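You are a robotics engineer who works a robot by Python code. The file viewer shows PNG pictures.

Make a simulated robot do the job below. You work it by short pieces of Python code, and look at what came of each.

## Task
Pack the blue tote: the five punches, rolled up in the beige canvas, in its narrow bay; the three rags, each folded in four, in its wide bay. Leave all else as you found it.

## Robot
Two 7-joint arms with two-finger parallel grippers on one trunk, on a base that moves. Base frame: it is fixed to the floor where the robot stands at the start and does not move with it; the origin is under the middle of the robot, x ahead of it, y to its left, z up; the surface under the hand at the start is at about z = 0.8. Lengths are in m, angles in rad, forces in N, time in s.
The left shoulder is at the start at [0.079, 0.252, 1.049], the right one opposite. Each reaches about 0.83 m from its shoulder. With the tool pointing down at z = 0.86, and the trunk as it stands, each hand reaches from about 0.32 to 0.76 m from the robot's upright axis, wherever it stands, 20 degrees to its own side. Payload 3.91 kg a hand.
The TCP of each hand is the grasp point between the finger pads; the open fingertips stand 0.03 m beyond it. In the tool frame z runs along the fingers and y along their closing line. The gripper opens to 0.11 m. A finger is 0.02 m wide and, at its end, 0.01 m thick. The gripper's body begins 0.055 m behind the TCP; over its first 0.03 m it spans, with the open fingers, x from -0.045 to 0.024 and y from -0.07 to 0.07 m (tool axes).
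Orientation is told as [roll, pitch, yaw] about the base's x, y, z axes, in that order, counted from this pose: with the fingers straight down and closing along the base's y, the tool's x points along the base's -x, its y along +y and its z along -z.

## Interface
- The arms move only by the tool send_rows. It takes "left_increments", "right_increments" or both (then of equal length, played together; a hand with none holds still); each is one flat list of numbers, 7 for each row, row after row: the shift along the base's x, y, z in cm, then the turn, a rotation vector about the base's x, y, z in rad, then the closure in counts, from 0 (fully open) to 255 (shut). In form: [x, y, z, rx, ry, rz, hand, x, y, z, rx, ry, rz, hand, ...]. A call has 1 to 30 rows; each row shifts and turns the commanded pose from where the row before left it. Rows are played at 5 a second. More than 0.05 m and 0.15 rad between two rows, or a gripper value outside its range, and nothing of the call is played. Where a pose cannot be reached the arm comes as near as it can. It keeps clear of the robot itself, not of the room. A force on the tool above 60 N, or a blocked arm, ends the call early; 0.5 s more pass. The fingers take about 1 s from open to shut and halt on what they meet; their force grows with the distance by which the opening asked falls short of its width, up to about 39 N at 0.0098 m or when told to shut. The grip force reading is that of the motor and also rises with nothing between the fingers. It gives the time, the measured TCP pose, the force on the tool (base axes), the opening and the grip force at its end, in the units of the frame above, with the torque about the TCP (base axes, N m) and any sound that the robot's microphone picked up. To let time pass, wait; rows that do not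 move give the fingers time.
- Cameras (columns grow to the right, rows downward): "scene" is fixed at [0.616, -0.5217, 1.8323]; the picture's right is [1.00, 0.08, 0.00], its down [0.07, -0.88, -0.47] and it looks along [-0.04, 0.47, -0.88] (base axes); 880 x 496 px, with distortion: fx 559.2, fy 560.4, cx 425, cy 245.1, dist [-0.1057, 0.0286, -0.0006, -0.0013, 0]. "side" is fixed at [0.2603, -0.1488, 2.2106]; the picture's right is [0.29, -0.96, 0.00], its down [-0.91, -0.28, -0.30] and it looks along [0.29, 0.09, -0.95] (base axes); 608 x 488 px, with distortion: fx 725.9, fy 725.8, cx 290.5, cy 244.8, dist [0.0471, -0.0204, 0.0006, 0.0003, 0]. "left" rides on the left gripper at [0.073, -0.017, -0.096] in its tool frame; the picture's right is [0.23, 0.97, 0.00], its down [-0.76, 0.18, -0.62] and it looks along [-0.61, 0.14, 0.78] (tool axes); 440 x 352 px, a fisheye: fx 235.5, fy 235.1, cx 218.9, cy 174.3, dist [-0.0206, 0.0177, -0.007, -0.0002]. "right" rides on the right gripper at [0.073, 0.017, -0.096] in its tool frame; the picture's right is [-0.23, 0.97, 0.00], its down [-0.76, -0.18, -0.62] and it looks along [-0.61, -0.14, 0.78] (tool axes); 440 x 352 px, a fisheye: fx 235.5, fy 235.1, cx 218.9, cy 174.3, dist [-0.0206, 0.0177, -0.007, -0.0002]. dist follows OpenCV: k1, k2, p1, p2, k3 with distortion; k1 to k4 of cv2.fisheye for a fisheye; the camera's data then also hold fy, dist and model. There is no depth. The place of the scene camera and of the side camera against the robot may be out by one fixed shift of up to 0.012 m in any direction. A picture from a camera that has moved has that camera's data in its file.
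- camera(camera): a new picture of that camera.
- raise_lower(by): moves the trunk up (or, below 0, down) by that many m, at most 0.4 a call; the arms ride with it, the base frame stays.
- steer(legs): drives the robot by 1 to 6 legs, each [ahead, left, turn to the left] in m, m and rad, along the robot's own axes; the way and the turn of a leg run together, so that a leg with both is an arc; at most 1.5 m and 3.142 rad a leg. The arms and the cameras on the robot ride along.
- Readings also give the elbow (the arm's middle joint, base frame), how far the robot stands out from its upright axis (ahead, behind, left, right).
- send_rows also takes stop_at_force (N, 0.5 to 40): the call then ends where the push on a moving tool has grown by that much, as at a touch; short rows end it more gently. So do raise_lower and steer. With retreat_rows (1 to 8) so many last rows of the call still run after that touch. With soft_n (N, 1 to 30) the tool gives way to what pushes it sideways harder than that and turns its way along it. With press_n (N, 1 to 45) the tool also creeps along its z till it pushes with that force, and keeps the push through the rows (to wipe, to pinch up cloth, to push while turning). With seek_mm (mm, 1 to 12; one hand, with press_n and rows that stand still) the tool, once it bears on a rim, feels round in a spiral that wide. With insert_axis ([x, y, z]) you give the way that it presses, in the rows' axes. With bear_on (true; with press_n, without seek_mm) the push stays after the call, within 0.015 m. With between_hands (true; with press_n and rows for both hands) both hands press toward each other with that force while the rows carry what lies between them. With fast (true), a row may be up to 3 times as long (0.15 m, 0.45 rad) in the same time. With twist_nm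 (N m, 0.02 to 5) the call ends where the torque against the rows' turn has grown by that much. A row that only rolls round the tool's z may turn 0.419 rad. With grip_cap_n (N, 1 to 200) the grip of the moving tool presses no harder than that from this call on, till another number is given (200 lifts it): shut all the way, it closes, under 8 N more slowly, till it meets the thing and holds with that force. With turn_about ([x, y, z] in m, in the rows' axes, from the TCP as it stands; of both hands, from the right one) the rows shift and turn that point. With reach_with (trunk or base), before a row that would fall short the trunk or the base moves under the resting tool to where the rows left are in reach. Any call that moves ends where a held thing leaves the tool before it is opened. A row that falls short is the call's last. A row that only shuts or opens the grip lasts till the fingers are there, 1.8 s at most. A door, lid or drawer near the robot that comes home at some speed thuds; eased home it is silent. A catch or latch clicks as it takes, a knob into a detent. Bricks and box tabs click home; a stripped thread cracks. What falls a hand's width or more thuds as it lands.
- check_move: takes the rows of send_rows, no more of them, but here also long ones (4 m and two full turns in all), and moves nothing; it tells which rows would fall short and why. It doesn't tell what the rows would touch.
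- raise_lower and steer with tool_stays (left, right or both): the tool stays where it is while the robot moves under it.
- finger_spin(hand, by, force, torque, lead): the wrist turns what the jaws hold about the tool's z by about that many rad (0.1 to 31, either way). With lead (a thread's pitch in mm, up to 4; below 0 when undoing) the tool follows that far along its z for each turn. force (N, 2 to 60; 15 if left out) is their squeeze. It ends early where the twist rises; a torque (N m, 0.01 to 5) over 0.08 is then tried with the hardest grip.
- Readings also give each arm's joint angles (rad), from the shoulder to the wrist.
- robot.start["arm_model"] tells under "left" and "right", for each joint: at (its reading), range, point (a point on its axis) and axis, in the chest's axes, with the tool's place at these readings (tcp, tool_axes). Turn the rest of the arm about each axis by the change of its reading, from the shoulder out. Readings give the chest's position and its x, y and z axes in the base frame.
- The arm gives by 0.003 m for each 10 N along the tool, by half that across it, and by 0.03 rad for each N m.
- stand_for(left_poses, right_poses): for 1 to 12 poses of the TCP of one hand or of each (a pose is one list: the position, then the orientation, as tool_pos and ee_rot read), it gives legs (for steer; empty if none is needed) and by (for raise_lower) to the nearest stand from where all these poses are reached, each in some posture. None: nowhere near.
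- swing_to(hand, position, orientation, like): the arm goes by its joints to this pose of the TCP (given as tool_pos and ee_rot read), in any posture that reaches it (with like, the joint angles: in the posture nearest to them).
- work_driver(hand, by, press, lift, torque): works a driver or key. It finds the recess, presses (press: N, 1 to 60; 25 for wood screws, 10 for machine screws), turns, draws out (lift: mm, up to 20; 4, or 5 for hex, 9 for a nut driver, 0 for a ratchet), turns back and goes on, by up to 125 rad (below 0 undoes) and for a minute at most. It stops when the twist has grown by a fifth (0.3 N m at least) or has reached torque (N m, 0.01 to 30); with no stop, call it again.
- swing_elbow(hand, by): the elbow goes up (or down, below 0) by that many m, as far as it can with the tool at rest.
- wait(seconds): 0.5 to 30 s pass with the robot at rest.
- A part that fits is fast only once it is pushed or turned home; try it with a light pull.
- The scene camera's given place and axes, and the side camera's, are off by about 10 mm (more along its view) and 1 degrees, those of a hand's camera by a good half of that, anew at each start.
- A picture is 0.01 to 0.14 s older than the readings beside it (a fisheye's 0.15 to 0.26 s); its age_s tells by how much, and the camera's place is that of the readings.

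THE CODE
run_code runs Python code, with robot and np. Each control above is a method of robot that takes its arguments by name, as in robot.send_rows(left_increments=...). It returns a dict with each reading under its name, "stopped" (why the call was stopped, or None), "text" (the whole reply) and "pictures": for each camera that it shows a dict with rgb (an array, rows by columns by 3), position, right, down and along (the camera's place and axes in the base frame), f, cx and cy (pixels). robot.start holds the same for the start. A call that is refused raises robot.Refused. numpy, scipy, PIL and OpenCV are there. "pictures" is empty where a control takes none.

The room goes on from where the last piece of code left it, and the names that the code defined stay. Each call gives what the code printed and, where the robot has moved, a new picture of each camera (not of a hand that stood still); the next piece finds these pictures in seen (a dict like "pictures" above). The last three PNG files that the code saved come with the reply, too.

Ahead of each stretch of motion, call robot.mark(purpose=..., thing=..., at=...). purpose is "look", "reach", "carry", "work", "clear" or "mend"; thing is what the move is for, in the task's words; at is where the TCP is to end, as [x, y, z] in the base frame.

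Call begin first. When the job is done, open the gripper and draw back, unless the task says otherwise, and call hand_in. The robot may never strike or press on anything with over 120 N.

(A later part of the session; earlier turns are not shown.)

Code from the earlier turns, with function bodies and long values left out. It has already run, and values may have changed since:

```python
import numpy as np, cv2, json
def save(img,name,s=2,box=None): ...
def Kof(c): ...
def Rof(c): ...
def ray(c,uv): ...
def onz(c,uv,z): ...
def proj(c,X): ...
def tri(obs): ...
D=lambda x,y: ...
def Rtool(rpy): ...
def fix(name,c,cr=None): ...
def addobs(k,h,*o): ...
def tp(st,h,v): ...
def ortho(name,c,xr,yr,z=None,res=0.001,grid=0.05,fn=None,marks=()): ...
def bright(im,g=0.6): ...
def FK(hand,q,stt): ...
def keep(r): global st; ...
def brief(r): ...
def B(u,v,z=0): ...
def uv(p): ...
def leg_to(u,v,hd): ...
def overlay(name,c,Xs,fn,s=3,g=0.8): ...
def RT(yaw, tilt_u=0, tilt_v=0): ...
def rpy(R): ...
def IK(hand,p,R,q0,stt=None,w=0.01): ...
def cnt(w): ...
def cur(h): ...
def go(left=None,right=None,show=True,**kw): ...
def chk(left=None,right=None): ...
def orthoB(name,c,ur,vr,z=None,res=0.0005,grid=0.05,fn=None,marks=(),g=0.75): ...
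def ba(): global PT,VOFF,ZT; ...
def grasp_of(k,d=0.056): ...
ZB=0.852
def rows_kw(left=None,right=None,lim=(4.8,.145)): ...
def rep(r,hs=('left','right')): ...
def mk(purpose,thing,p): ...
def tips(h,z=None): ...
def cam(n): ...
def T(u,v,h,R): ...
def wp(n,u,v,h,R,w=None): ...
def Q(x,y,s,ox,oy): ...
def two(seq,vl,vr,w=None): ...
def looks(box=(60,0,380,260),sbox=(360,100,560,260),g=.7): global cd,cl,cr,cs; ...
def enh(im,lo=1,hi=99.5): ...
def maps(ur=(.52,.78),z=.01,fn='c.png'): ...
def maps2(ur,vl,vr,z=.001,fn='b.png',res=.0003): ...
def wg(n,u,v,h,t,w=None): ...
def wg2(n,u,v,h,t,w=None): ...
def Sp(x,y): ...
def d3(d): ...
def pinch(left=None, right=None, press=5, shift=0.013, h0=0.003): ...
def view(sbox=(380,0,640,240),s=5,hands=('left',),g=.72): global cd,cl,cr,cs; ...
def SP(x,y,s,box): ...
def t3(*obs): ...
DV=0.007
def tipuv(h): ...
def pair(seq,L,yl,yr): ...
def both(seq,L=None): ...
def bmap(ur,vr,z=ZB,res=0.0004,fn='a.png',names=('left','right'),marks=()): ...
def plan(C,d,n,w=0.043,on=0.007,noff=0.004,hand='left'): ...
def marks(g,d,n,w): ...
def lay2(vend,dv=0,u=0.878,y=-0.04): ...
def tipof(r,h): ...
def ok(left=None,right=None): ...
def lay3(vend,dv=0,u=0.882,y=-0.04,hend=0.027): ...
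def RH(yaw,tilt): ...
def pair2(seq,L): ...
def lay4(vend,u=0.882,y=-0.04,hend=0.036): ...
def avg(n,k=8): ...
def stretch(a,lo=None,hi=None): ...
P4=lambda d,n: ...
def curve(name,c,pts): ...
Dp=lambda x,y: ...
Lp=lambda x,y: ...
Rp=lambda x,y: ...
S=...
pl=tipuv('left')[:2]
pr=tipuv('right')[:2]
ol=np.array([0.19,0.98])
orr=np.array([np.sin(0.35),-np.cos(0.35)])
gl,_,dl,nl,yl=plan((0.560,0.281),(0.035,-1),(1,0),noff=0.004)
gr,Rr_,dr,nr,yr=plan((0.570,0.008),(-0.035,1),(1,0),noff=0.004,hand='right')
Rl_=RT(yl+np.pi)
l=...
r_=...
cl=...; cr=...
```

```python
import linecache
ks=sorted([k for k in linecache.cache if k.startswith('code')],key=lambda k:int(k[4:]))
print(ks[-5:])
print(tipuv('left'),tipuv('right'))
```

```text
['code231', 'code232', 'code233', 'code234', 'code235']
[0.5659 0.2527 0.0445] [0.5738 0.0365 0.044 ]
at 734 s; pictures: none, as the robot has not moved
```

```python
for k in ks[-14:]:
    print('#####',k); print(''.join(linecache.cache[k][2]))
cl,cr,cs,cd=cam('left'),cam('right'),cam('scene'),cam('side')
save(cs['rgb'],'b.png',2)
bmap((0.50,0.90),(-0.10,0.34),res=0.0007,names=('left','right'))
```

```text
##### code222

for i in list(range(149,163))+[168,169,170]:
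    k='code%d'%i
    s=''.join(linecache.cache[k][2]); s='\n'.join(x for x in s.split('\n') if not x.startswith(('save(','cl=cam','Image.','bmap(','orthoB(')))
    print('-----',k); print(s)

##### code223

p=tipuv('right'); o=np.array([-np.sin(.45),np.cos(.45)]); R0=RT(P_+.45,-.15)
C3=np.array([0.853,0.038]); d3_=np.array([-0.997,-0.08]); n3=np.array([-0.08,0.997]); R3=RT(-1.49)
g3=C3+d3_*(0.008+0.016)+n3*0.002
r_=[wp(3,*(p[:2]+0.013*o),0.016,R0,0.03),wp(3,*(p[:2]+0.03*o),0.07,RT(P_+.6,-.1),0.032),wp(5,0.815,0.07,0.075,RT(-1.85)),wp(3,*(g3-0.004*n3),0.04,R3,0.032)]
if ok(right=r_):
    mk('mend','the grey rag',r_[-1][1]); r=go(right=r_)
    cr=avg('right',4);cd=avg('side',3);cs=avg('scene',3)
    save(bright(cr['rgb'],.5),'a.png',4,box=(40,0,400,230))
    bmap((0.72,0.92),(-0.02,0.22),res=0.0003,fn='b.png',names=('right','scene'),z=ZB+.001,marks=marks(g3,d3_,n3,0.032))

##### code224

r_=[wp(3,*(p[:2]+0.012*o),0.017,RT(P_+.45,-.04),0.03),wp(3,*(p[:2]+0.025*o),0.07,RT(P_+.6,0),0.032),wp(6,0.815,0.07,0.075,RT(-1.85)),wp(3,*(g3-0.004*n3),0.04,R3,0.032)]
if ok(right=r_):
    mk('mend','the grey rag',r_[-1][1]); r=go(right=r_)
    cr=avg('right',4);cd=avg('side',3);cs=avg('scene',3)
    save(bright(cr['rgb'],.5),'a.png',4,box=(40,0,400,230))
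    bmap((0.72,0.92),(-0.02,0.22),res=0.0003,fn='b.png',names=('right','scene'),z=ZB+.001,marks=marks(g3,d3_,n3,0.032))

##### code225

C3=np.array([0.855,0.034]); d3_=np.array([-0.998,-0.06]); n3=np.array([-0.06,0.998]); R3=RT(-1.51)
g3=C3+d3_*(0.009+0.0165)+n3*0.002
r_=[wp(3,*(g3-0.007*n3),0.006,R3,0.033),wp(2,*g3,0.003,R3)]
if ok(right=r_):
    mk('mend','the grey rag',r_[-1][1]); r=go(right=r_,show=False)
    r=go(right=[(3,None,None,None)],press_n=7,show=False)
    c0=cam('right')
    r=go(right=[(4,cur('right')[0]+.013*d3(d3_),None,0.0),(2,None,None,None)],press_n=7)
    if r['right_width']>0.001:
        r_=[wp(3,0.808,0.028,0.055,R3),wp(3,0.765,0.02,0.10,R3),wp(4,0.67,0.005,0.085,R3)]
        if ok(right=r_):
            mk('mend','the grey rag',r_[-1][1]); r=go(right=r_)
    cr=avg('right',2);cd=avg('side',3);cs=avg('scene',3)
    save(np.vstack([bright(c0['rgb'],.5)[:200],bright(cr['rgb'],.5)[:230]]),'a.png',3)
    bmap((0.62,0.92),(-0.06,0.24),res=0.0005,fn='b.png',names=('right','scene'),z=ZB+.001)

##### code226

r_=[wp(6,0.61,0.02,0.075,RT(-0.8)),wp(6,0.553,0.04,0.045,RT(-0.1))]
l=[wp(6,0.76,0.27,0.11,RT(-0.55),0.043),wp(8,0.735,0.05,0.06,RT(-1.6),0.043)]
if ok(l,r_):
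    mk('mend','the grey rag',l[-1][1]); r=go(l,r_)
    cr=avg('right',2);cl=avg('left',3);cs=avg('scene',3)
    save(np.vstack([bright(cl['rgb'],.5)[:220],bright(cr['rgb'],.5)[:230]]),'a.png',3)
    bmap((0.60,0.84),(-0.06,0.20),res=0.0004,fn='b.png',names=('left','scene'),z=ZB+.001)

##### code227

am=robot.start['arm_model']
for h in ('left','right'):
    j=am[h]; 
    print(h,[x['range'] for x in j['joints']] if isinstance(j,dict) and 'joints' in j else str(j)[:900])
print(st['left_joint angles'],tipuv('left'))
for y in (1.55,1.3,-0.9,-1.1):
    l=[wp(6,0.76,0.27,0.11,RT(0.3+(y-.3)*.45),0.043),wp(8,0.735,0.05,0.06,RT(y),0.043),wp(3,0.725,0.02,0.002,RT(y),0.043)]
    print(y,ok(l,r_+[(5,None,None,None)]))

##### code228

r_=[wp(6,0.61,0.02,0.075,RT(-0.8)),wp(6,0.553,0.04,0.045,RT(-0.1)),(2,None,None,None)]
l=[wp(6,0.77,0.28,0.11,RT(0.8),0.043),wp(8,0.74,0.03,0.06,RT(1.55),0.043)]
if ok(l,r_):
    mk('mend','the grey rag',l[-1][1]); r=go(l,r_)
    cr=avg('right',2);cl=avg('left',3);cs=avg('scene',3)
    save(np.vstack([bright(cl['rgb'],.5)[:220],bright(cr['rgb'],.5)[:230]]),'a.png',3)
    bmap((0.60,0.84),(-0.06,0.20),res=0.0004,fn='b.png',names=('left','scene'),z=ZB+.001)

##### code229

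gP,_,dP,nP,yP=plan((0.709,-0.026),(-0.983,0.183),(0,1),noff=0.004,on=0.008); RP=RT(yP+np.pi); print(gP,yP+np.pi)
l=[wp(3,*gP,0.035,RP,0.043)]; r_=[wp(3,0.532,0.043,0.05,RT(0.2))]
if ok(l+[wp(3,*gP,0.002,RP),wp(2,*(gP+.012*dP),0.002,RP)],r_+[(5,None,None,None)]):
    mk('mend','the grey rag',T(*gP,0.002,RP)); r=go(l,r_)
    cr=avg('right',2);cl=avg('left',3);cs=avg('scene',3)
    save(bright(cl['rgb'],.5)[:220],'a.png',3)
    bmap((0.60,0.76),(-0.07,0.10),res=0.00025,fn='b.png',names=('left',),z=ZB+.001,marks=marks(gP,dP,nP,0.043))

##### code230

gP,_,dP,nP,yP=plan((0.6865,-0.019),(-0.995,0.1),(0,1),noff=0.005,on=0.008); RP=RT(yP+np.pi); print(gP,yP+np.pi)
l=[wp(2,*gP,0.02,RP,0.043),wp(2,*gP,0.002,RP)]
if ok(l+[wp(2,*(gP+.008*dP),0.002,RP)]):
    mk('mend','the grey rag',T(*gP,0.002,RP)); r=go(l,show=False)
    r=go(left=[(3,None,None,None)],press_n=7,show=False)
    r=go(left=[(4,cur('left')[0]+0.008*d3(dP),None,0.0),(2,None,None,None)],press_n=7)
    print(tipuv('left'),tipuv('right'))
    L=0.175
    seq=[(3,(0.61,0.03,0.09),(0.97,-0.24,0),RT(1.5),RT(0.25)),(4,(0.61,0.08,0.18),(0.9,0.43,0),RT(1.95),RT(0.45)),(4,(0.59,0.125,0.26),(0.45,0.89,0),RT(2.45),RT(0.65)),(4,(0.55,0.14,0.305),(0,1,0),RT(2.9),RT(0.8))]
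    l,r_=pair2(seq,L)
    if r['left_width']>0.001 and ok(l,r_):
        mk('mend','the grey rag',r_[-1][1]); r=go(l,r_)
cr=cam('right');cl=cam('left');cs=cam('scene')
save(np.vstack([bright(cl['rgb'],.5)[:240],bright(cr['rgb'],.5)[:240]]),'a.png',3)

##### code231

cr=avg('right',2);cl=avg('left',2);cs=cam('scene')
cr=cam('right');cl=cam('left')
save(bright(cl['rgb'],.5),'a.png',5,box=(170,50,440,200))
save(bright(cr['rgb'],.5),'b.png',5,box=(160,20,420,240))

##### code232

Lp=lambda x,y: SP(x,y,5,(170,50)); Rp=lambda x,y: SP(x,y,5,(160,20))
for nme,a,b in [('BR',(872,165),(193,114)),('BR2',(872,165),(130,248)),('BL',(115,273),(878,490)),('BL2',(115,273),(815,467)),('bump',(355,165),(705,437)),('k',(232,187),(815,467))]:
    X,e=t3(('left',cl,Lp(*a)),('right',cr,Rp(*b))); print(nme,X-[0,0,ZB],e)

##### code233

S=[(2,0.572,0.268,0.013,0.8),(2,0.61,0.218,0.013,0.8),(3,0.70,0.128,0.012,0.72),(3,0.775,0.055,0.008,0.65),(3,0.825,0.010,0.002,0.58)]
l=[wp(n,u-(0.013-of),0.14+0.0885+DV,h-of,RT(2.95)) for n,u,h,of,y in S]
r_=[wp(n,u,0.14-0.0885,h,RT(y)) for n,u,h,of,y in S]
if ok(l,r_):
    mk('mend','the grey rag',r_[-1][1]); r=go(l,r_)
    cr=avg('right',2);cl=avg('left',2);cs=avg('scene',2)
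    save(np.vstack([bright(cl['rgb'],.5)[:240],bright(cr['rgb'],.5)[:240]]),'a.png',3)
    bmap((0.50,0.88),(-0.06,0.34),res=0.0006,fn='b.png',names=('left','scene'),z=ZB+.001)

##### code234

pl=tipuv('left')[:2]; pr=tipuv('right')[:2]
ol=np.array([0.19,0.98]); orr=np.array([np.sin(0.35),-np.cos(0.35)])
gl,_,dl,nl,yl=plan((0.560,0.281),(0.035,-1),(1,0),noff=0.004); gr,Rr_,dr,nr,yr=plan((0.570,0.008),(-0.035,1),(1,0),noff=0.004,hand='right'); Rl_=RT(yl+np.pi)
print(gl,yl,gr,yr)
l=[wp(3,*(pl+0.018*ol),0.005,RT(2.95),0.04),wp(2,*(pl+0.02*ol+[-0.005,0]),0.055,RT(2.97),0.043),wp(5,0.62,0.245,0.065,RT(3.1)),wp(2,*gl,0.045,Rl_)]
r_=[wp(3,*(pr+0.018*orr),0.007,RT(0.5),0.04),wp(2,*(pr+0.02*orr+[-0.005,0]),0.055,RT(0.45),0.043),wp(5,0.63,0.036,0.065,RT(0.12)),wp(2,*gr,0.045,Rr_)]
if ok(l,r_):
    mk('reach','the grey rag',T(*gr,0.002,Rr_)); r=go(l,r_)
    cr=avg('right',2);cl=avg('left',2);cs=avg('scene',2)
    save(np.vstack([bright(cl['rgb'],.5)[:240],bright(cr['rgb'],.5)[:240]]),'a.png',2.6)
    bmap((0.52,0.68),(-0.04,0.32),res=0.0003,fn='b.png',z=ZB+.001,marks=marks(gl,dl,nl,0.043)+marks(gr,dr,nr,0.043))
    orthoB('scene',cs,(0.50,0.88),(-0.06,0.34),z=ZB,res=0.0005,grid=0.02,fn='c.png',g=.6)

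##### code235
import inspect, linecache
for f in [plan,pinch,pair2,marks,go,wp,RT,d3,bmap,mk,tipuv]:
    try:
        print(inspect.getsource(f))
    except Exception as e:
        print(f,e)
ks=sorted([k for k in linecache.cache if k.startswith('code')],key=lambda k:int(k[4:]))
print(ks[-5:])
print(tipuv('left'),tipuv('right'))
at 734 s; pictures: b.png, a.png
```

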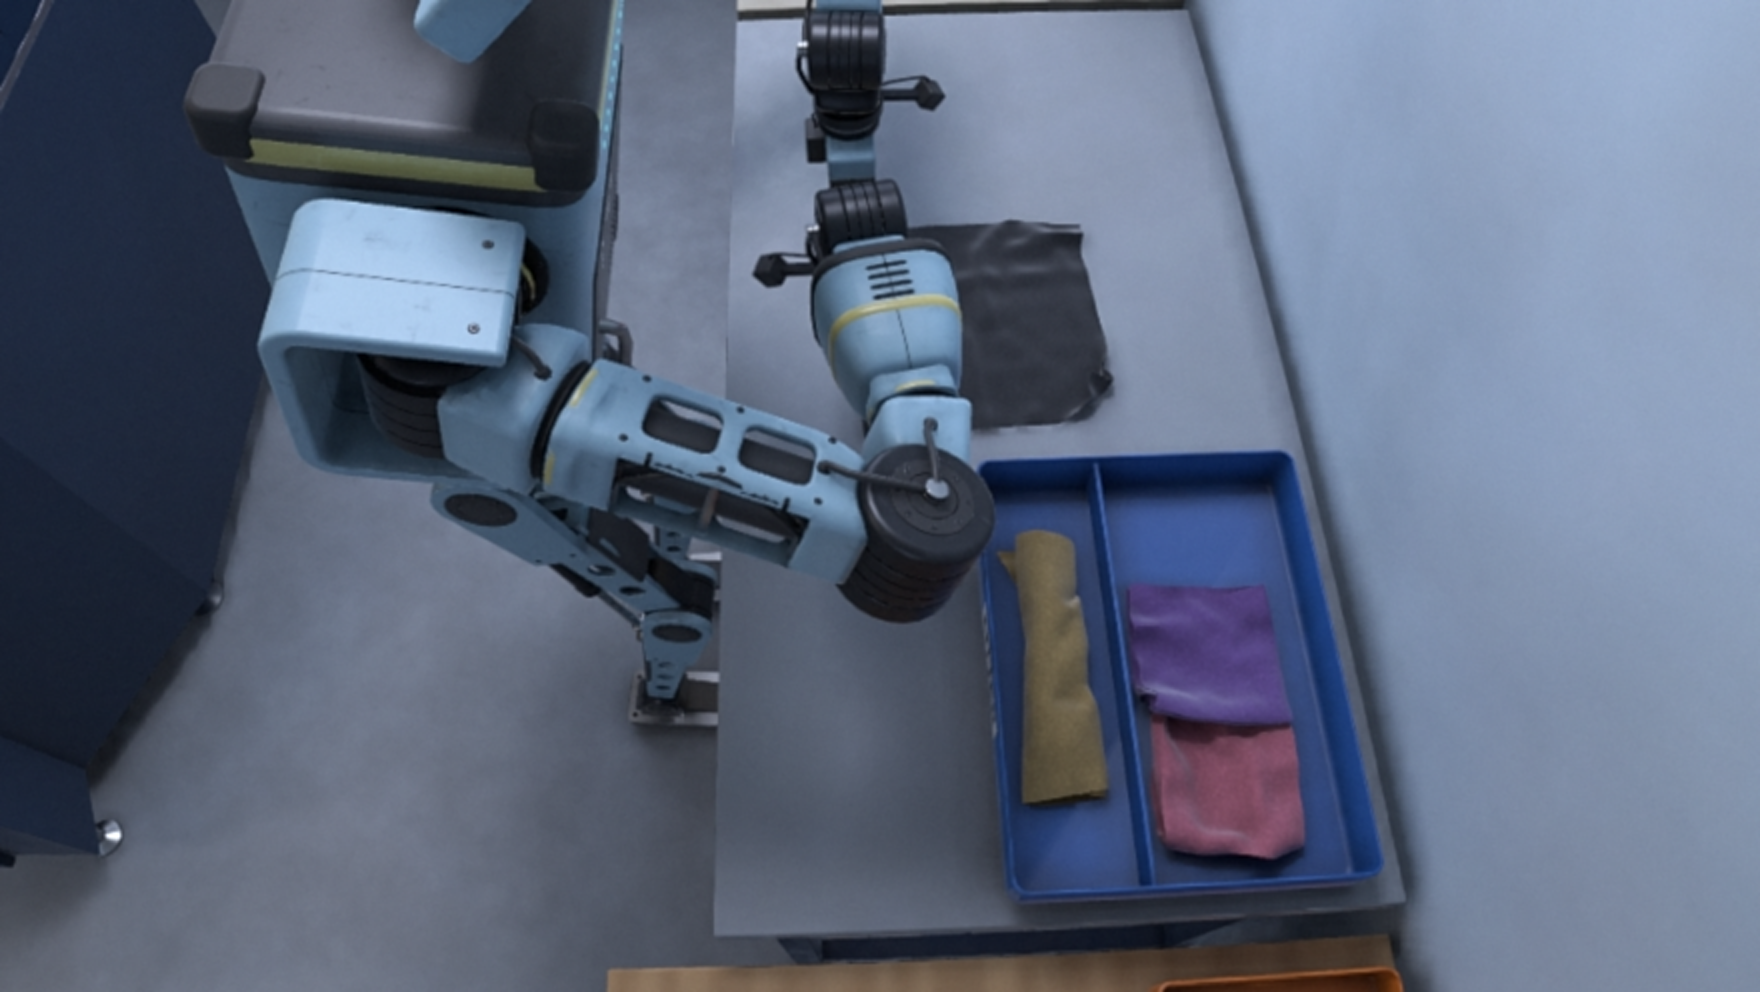

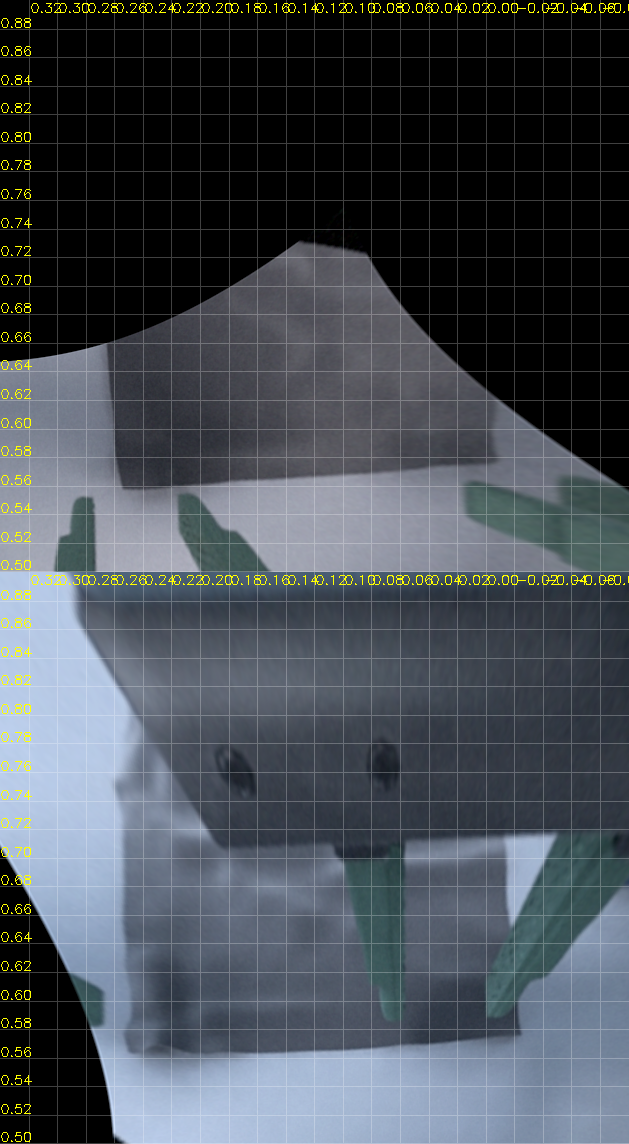

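```python
gl,_,dl,nl,yl=plan((0.5585,0.2545),(0.06,-1),(1,0),noff=0.0045,on=0.008); gr,Rr_,dr,nr,yr=plan((0.5755,-0.024),(-0.08,1),(1,0),noff=0.0045,on=0.008,hand='right'); Rl_=RT(yl+np.pi)
print(gl,yl,gr,yr)
l=[wp(3,*gl,0.02,Rl_,0.043),wp(2,*gl,0.002,Rl_)]; r_=[wp(3,*gr,0.02,Rr_,0.043),wp(2,*gr,0.002,Rr_)]
if ok(l+[wp(2,*(gl+.012*dl),0.002,Rl_)],r_+[wp(2,*(gr+.012*dr),0.002,Rr_)]):
    mk('reach','the grey rag',T(*gr,0.002,Rr_)); r=go(l,r_,show=False)
    r=go(left=[(3,None,None,None)],right=[(3,None,None,None)],press_n=7,show=False)
    c0l,c0r=cam('left'),cam('right')
    r=go(left=[(4,cur('left')[0]+.012*d3(dl),None,0.0),(2,None,None,None)],right=[(4,cur('right')[0]+.012*d3(dr),None,0.0),(2,None,None,None)],press_n=7)
    cl,cr=cam('left'),cam('right')
    save(np.vstack([np.hstack([bright(c0l['rgb'],.5)[:240],bright(c0r['rgb'],.5)[:240]]),np.hstack([bright(cl['rgb'],.5)[:240],bright(cr['rgb'],.5)[:240]])]),'a.png',2)
    print(tipuv('left'),tipuv('right'))
```

```text
[0.5648 0.2253] 0.05992815512120789 [0.5776 0.0058] 0.07982998571223732
t 738.1 stopped: None
  left uvz [0.5652 0.2131 0.8819] rpy [-0.002, -0.005, -2.981] w 0.0023 gf 39.0 F [0.0, 2.1, 8.9] T [0.05, -0.07, 0.01] q [1.822, 0.538, -2.196, 2.197, -1.936, 1.072, 1.803]
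  right uvz [0.5766 0.0181 0.8826] rpy [0.002, -0.004, 0.174] w 0.0023 gf 38.9 F [0.2, -0.7, 7.3] T [-0.09, -0.01, 0.02] q [1.48, 0.422, -1.785, 2.047, -1.993, 1.408, -1.524]
[ 0.565   0.2132 -0.0001] [0.5767 0.0182 0.0006]
at 738 s; pictures: scene, right, left, side, a.png
```

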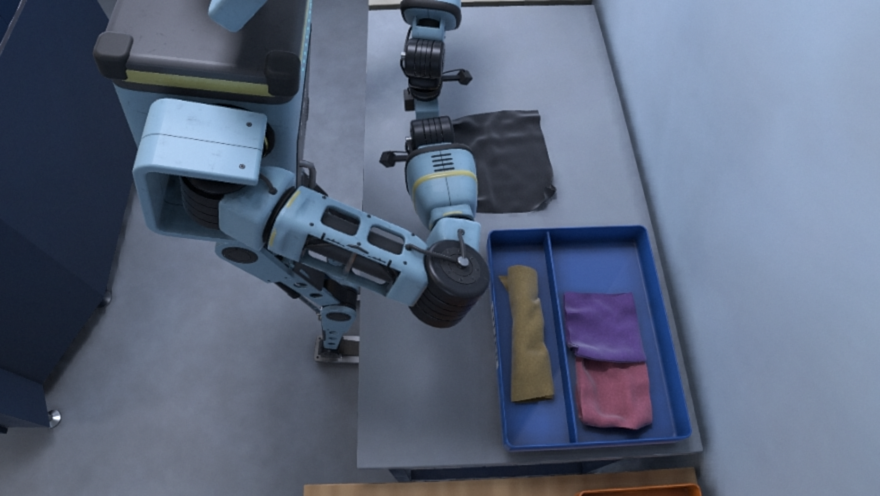

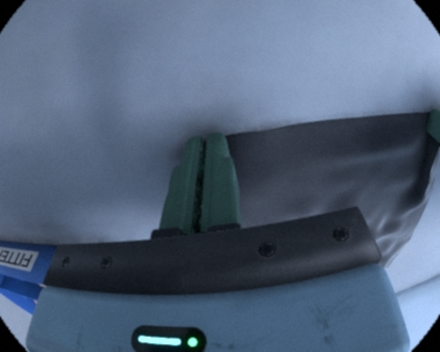

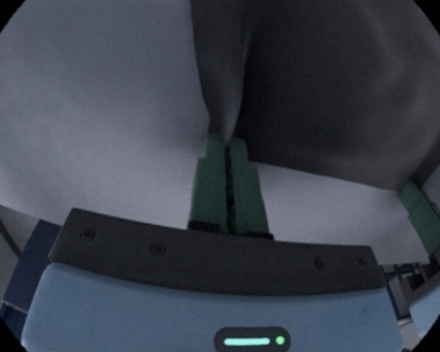

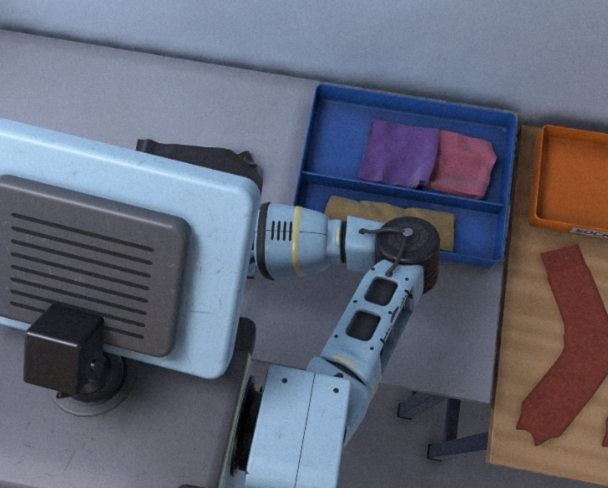

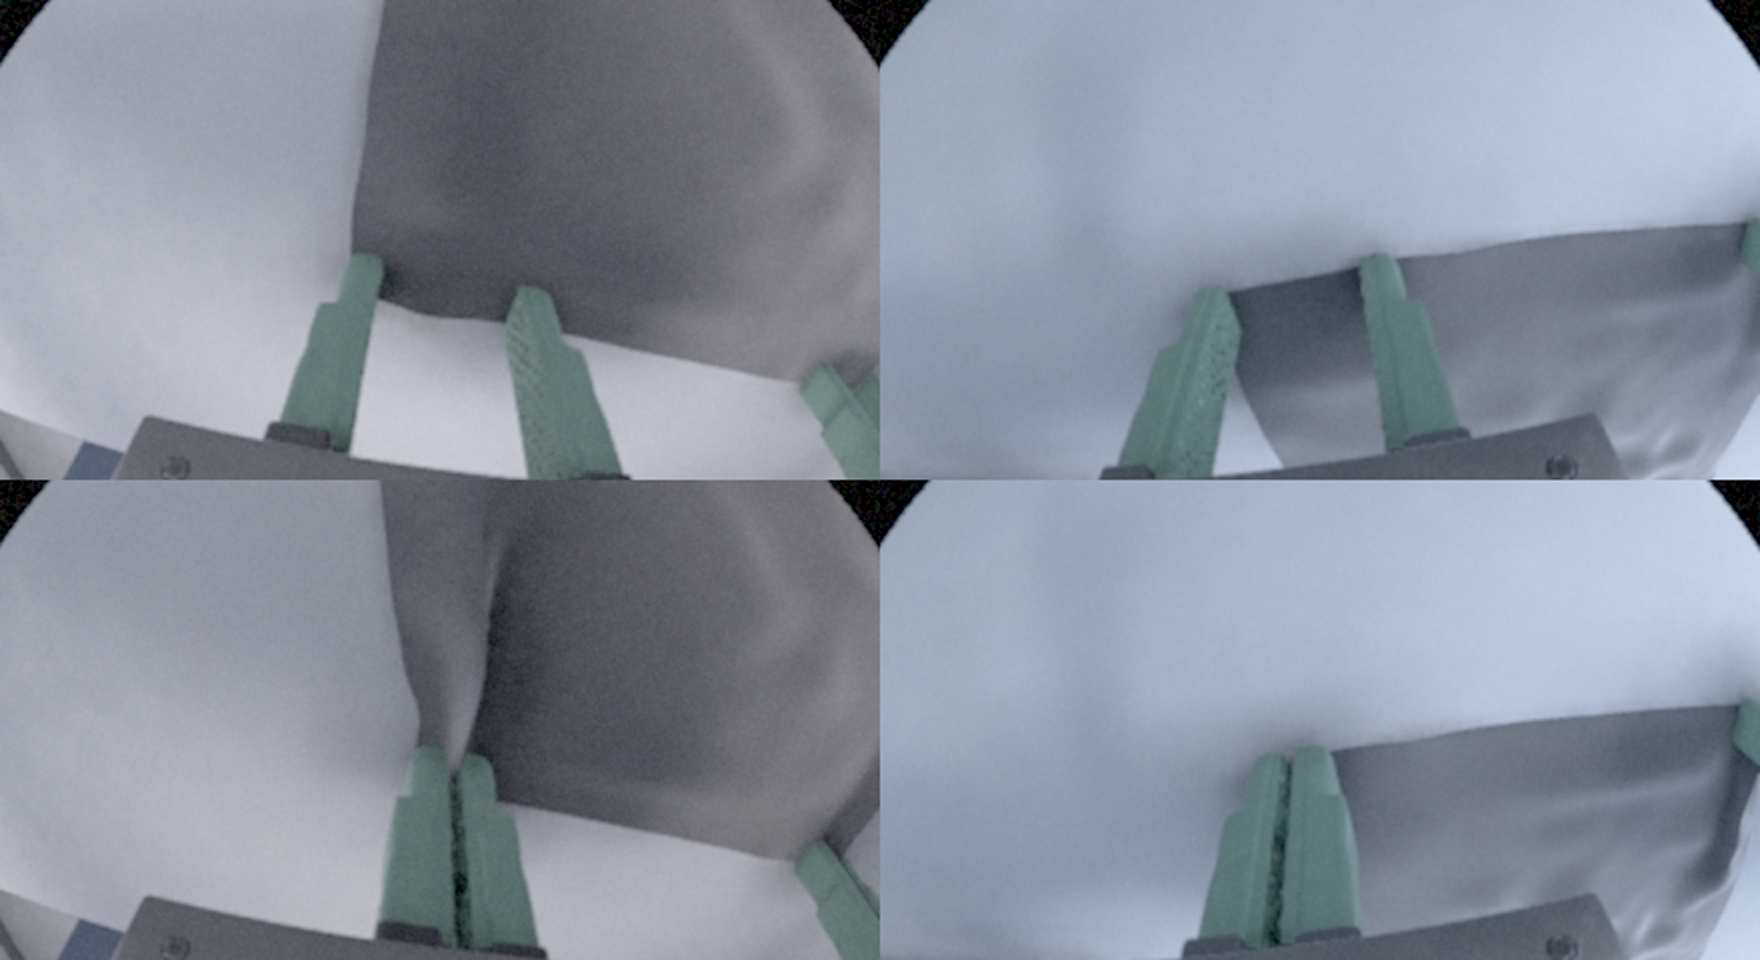

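```python
RLp=RT(np.pi); RR0=RT(0)
l,r_=pair2([(3,(0.585,0.114,0.075),(-0.05,1,0),RT(np.pi+.05),RT(.06)),(4,(0.59,0.12,0.205),(-0.02,1,0),RT(np.pi+.02),RT(.03)),(4,(0.535,0.125,0.305),(0,1,0),RLp,RR0)],0.18)
S=[(3,(0.535,0.125,0.272)),(2,(0.57,0.125,0.232)),(3,(0.645,0.125,0.165)),(5,(0.745,0.125,0.092)),(3,(0.70,0.125,0.098)),(2,(0.665,0.125,0.085))]
l2,r2=pair2([(n,c,(0,1,0),RLp,RR0) for n,c in S+[(4,(0.605,0.125,0.005))]],0.18)
if ok(l+l2,r_+r2):
    mk('work','the grey rag',r_[-1][1]); r=go(l,r_)
    import time; time.sleep(0.8)
    cl,cr,cs=avg('left',2),avg('right',2),cam('scene')
    save(np.vstack([bright(cl['rgb'],.5)[:260],bright(cr['rgb'],.5)[:260]]),'a.png',3)
    save(bright(cs['rgb'],.6),'b.png',5,box=(360,0,620,240))
```

```text
t 740.8 stopped: None
  left uvz [0.5343 0.2229 1.1839] rpy [0.005, -0.002, -3.043] w 0.0023 gf 38.7 F [0.3, 0.7, -0.3] T [-0.12, 0.05, 0.01] q [2.449, 0.733, -1.733, 2.354, -1.025, 1.44, 1.545]
  right uvz [0.5343 0.0345 1.1845] rpy [-0.002, 0.007, 0.103] w 0.0023 gf 38.6 F [-0.2, 0.4, 0.4] T [-0.03, 0.01, 0.05] q [1.991, 0.342, -1.283, 2.169, -1.206, 1.751, -1.257]
at 742 s; pictures: scene, right, left, side, a.png, b.png
```

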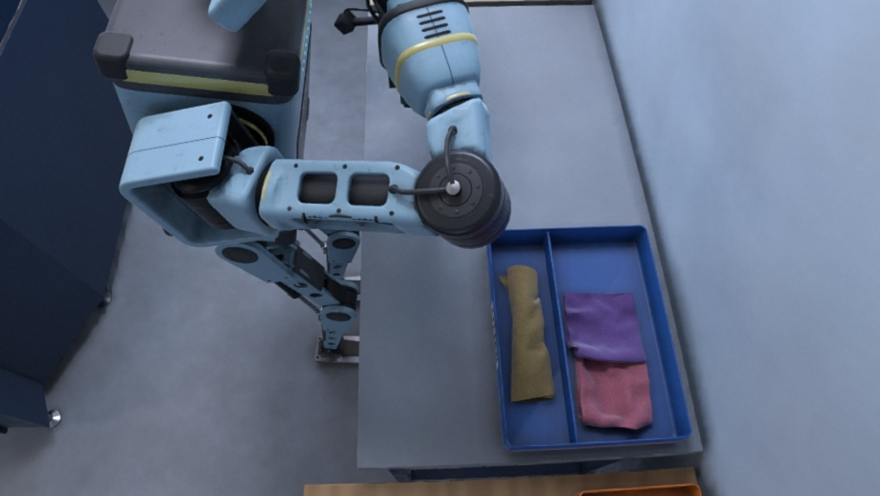

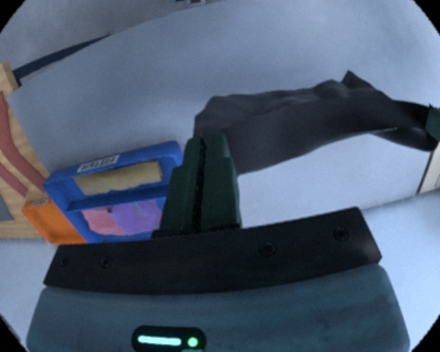

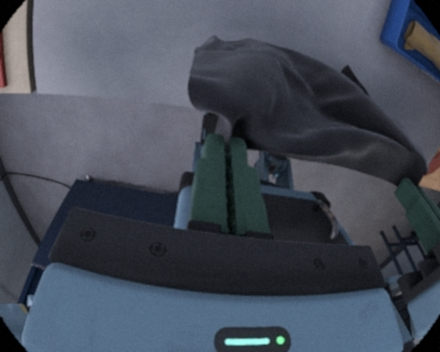

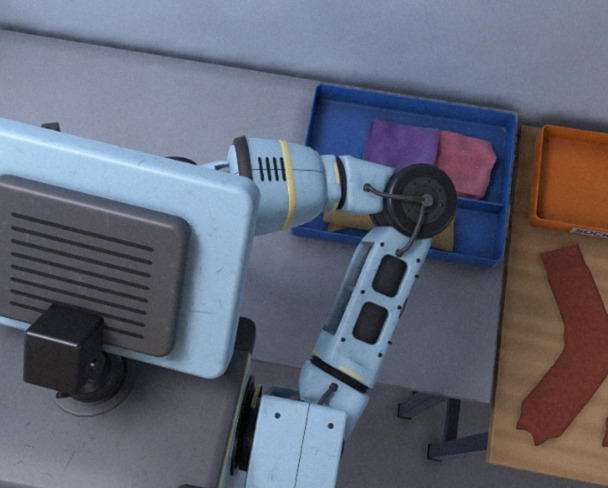

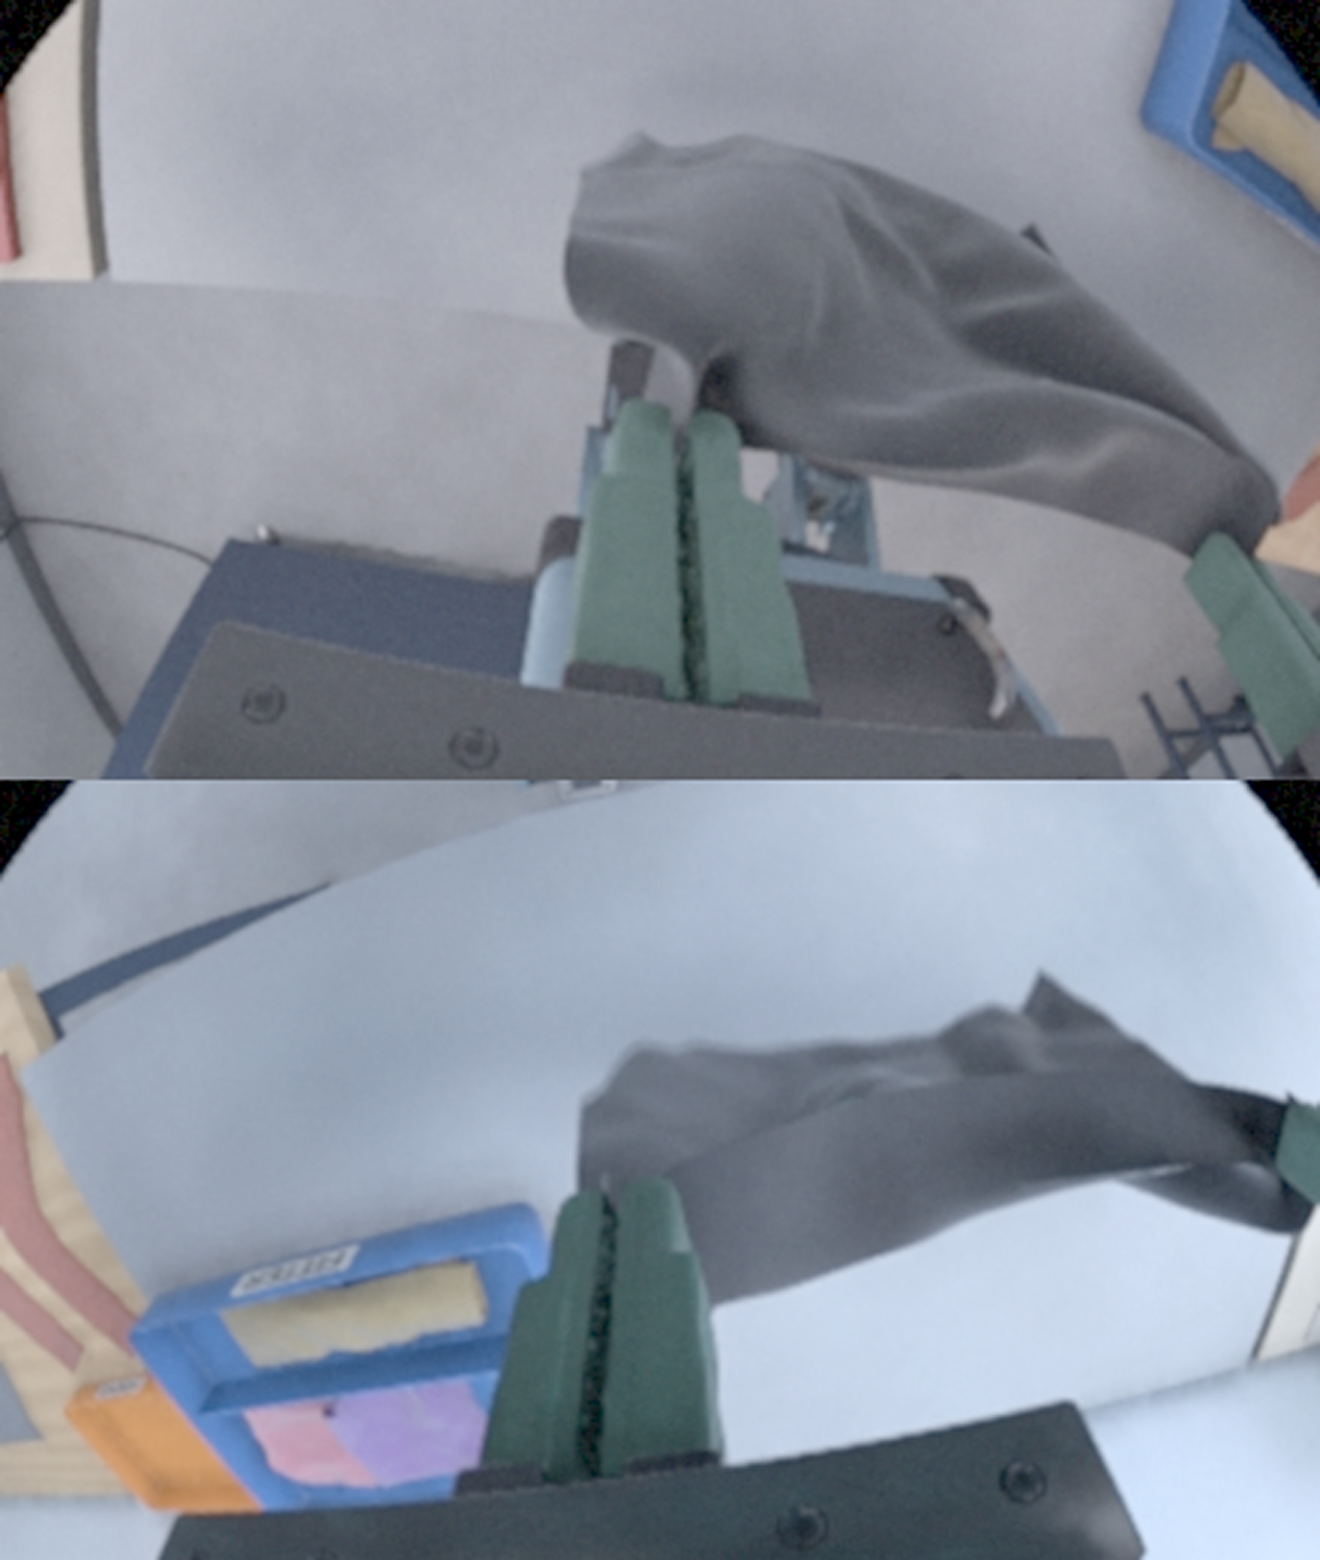

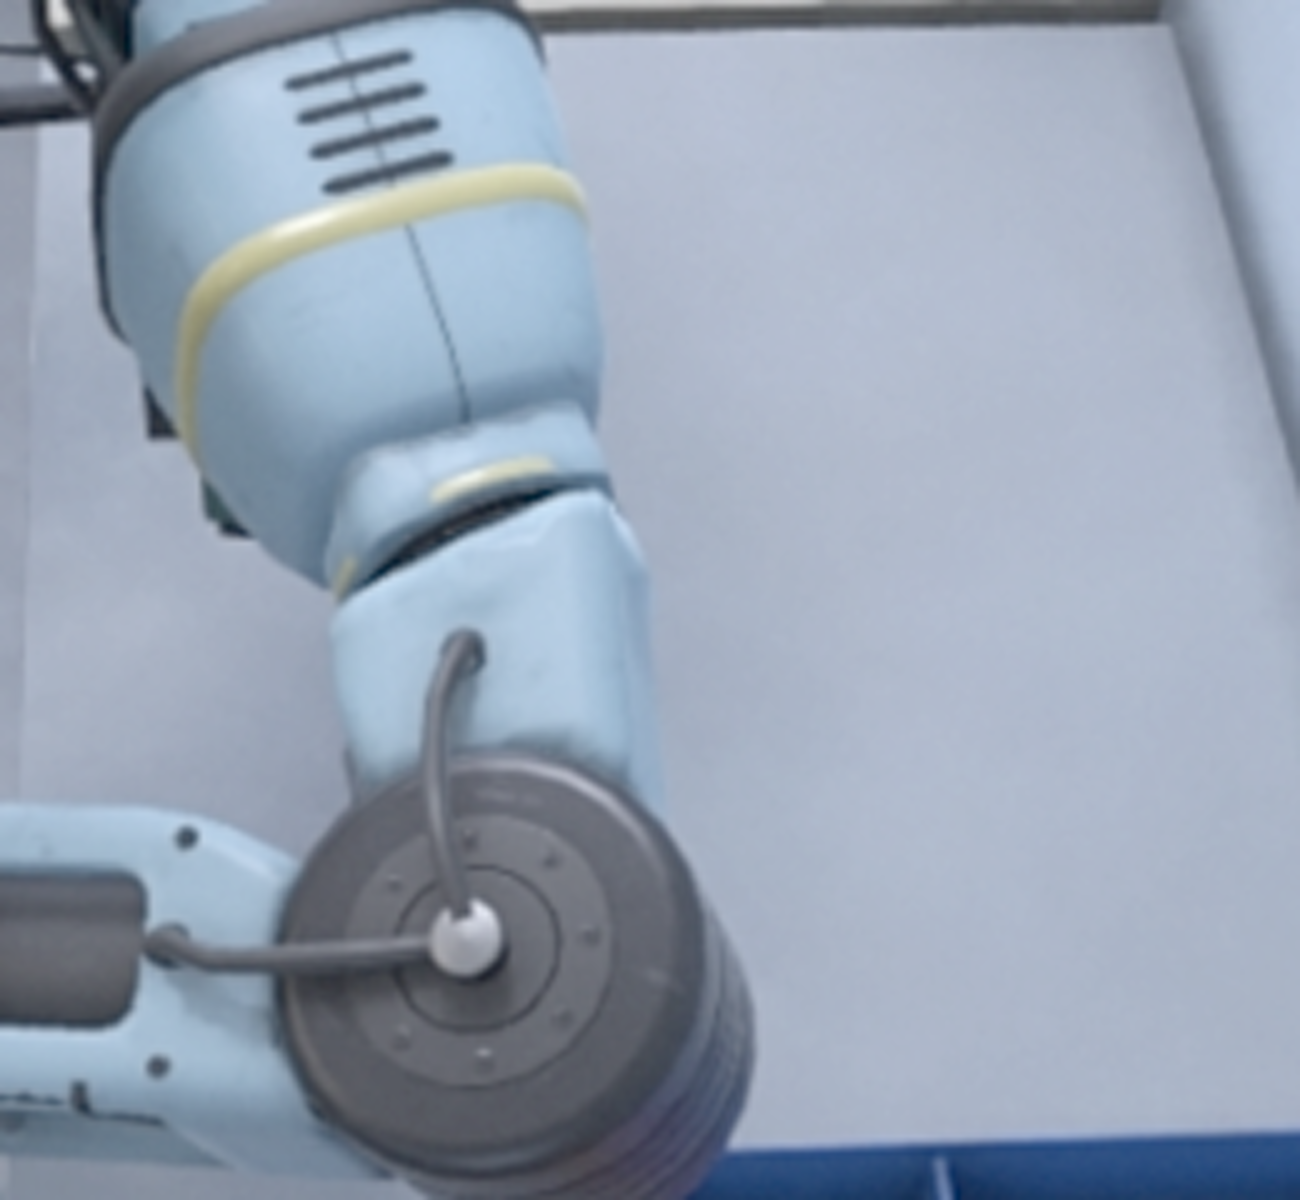

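```python
cl,cr=avg('left',4),avg('right',4)
save(bright(cl['rgb'],.5),'a.png',5,box=(170,20,440,200))
save(bright(cr['rgb'],.5),'b.png',5,box=(170,50,440,200))
```

```text
at 744 s; pictures: a.png, b.png
```

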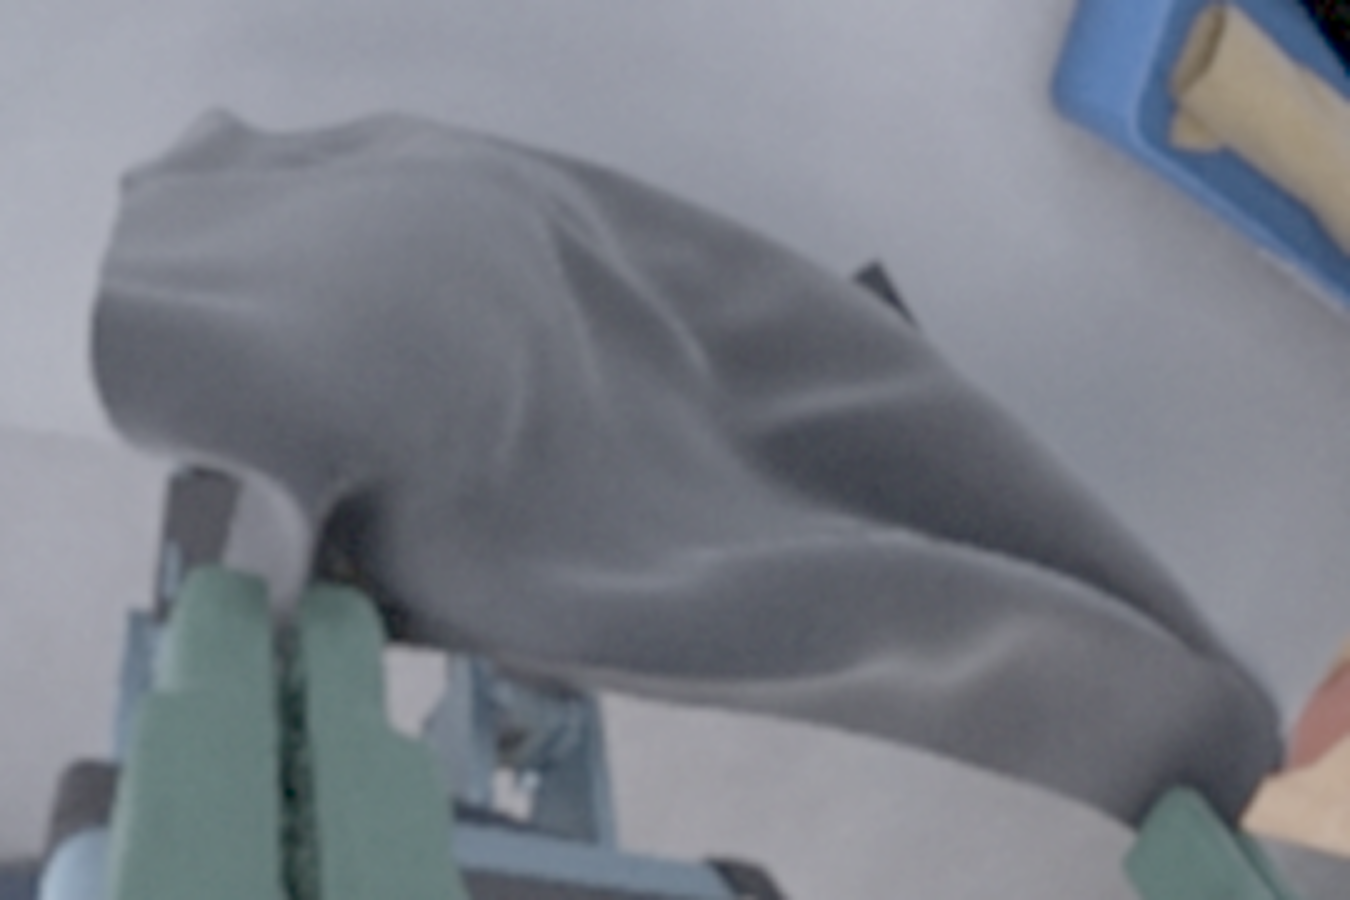

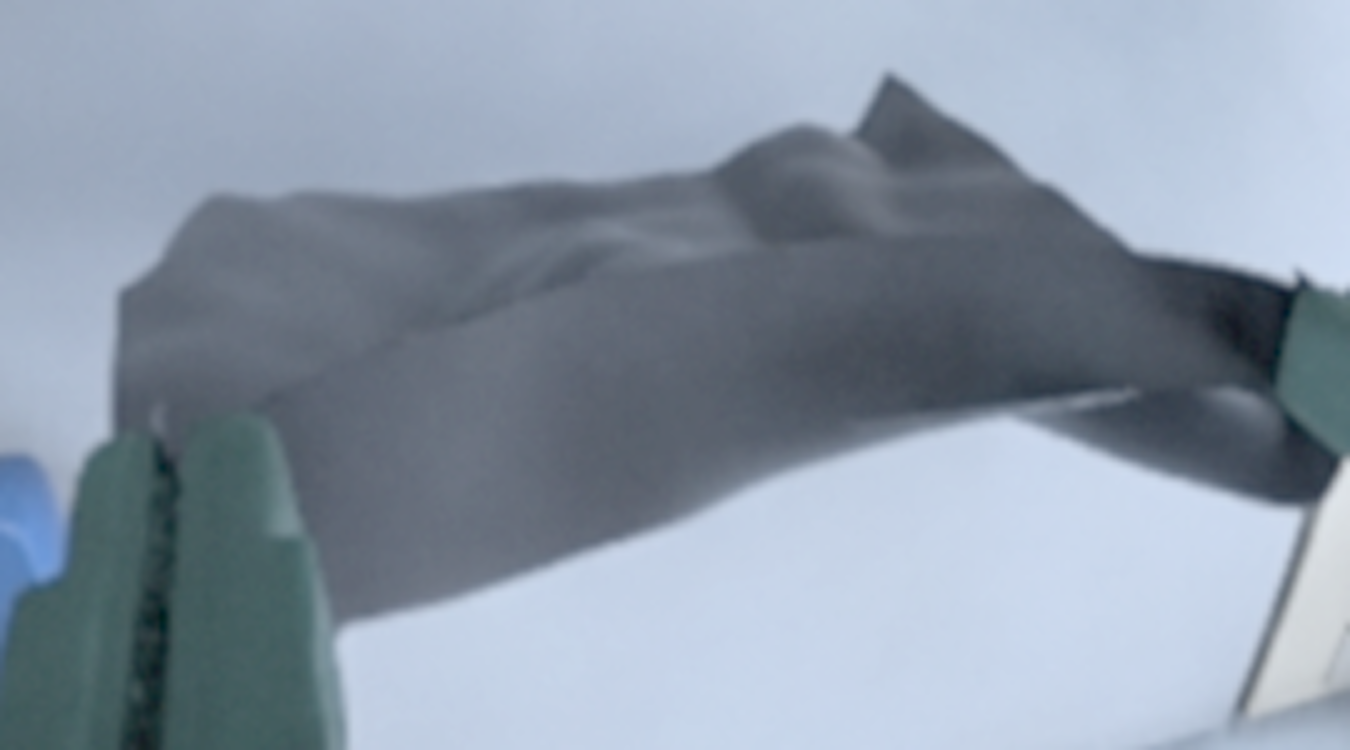

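```python
Lp=lambda x,y: SP(x,y,5,(170,20)); Rp=lambda x,y: SP(x,y,5,(170,50))
for nme,a,b in [('BL',(220,110),(888,72)),('BLb',(122,180),(888,72)),('BR',(875,262),(215,197)),('BR2',(875,262),(122,292)),('bump',(390,115),(805,125)),('x',(122,180),(1040,183))]:
    X,e=t3(('left',cl,Lp(*a)),('right',cr,Rp(*b))); print(nme,X-[0,0,ZB],e)
c=fix('right',cr)
for px in [(215,197),(122,292),(550,183)]:
    print(px,[np.round(uv(onz(c,Rp(*px),ZB+h))-[0,0,ZB],3) for h in (0.03,0.05,0.08)])
c=fix('left',cl)
for px in [(875,262)]:
    print(px,[np.round(uv(onz(c,Lp(*px),ZB+h))-[0,0,ZB],3) for h in (0.03,0.05,0.08)])
```

```text
BL [0.5643 0.2468 0.0638] 5.3
BLb [0.5511 0.2602 0.062 ] 4.0
BR [0.5814 0.0152 0.0468] 5.0
BR2 [ 0.5955 -0.0121  0.0323] 6.2
bump [0.5751 0.2019 0.0903] 6.8
x [0.5643 0.2582 0.1534] 1.5
(215, 197) [array([0.578, 0.019, 0.03 ]), array([0.572, 0.021, 0.05 ]), array([0.564, 0.024, 0.08 ])]
(122, 292) [array([ 0.606, -0.022,  0.03 ]), array([ 0.599, -0.018,  0.05 ]), array([ 0.588, -0.012,  0.08 ])]
(550, 183) [array([0.594, 0.136, 0.03 ]), array([0.588, 0.132, 0.05 ]), array([0.578, 0.126, 0.08 ])]
(875, 262) [array([ 0.587, -0.002,  0.03 ]), array([0.589, 0.01 , 0.05 ]), array([0.591, 0.029, 0.08 ])]
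at 744 s; pictures: none, as the robot has not moved
```

```python
l,r_=pair2([(n,c,(0,1,0),RLp,RR0) for n,c in S],0.18)
if ok(l,r_):
    mk('work','the grey rag',r_[-1][1]); r=go(l,r_)
    cl,cr,cs=avg('left',3),avg('right',3),avg('scene',2)
    save(np.vstack([bright(cl['rgb'],.5)[:240],bright(cr['rgb'],.5)[:240]]),'a.png',3)
    bmap((0.54,0.80),(-0.06,0.32),res=0.0004,fn='b.png',z=ZB+.001)
```

```text
t 747.8 stopped: None
  left uvz [0.6652 0.2216 0.9672] rpy [-0.005, 0.005, -3.041] w 0.0023 gf 39.4 F [0.0, 0.2, -0.4] T [-0.03, -0.01, 0.02] q [1.984, 0.581, -2.059, 1.983, -1.578, 1.161, 1.365]
  right uvz [0.6657 0.0354 0.9666] rpy [-0.002, -0.005, 0.103] w 0.0023 gf 38.9 F [-0.5, 0.7, 0.1] T [-0.07, -0.03, 0.04] q [1.621, 0.365, -1.62, 1.82, -1.759, 1.506, -1.676]
at 748 s; pictures: scene, right, left, side, a.png, b.png
```

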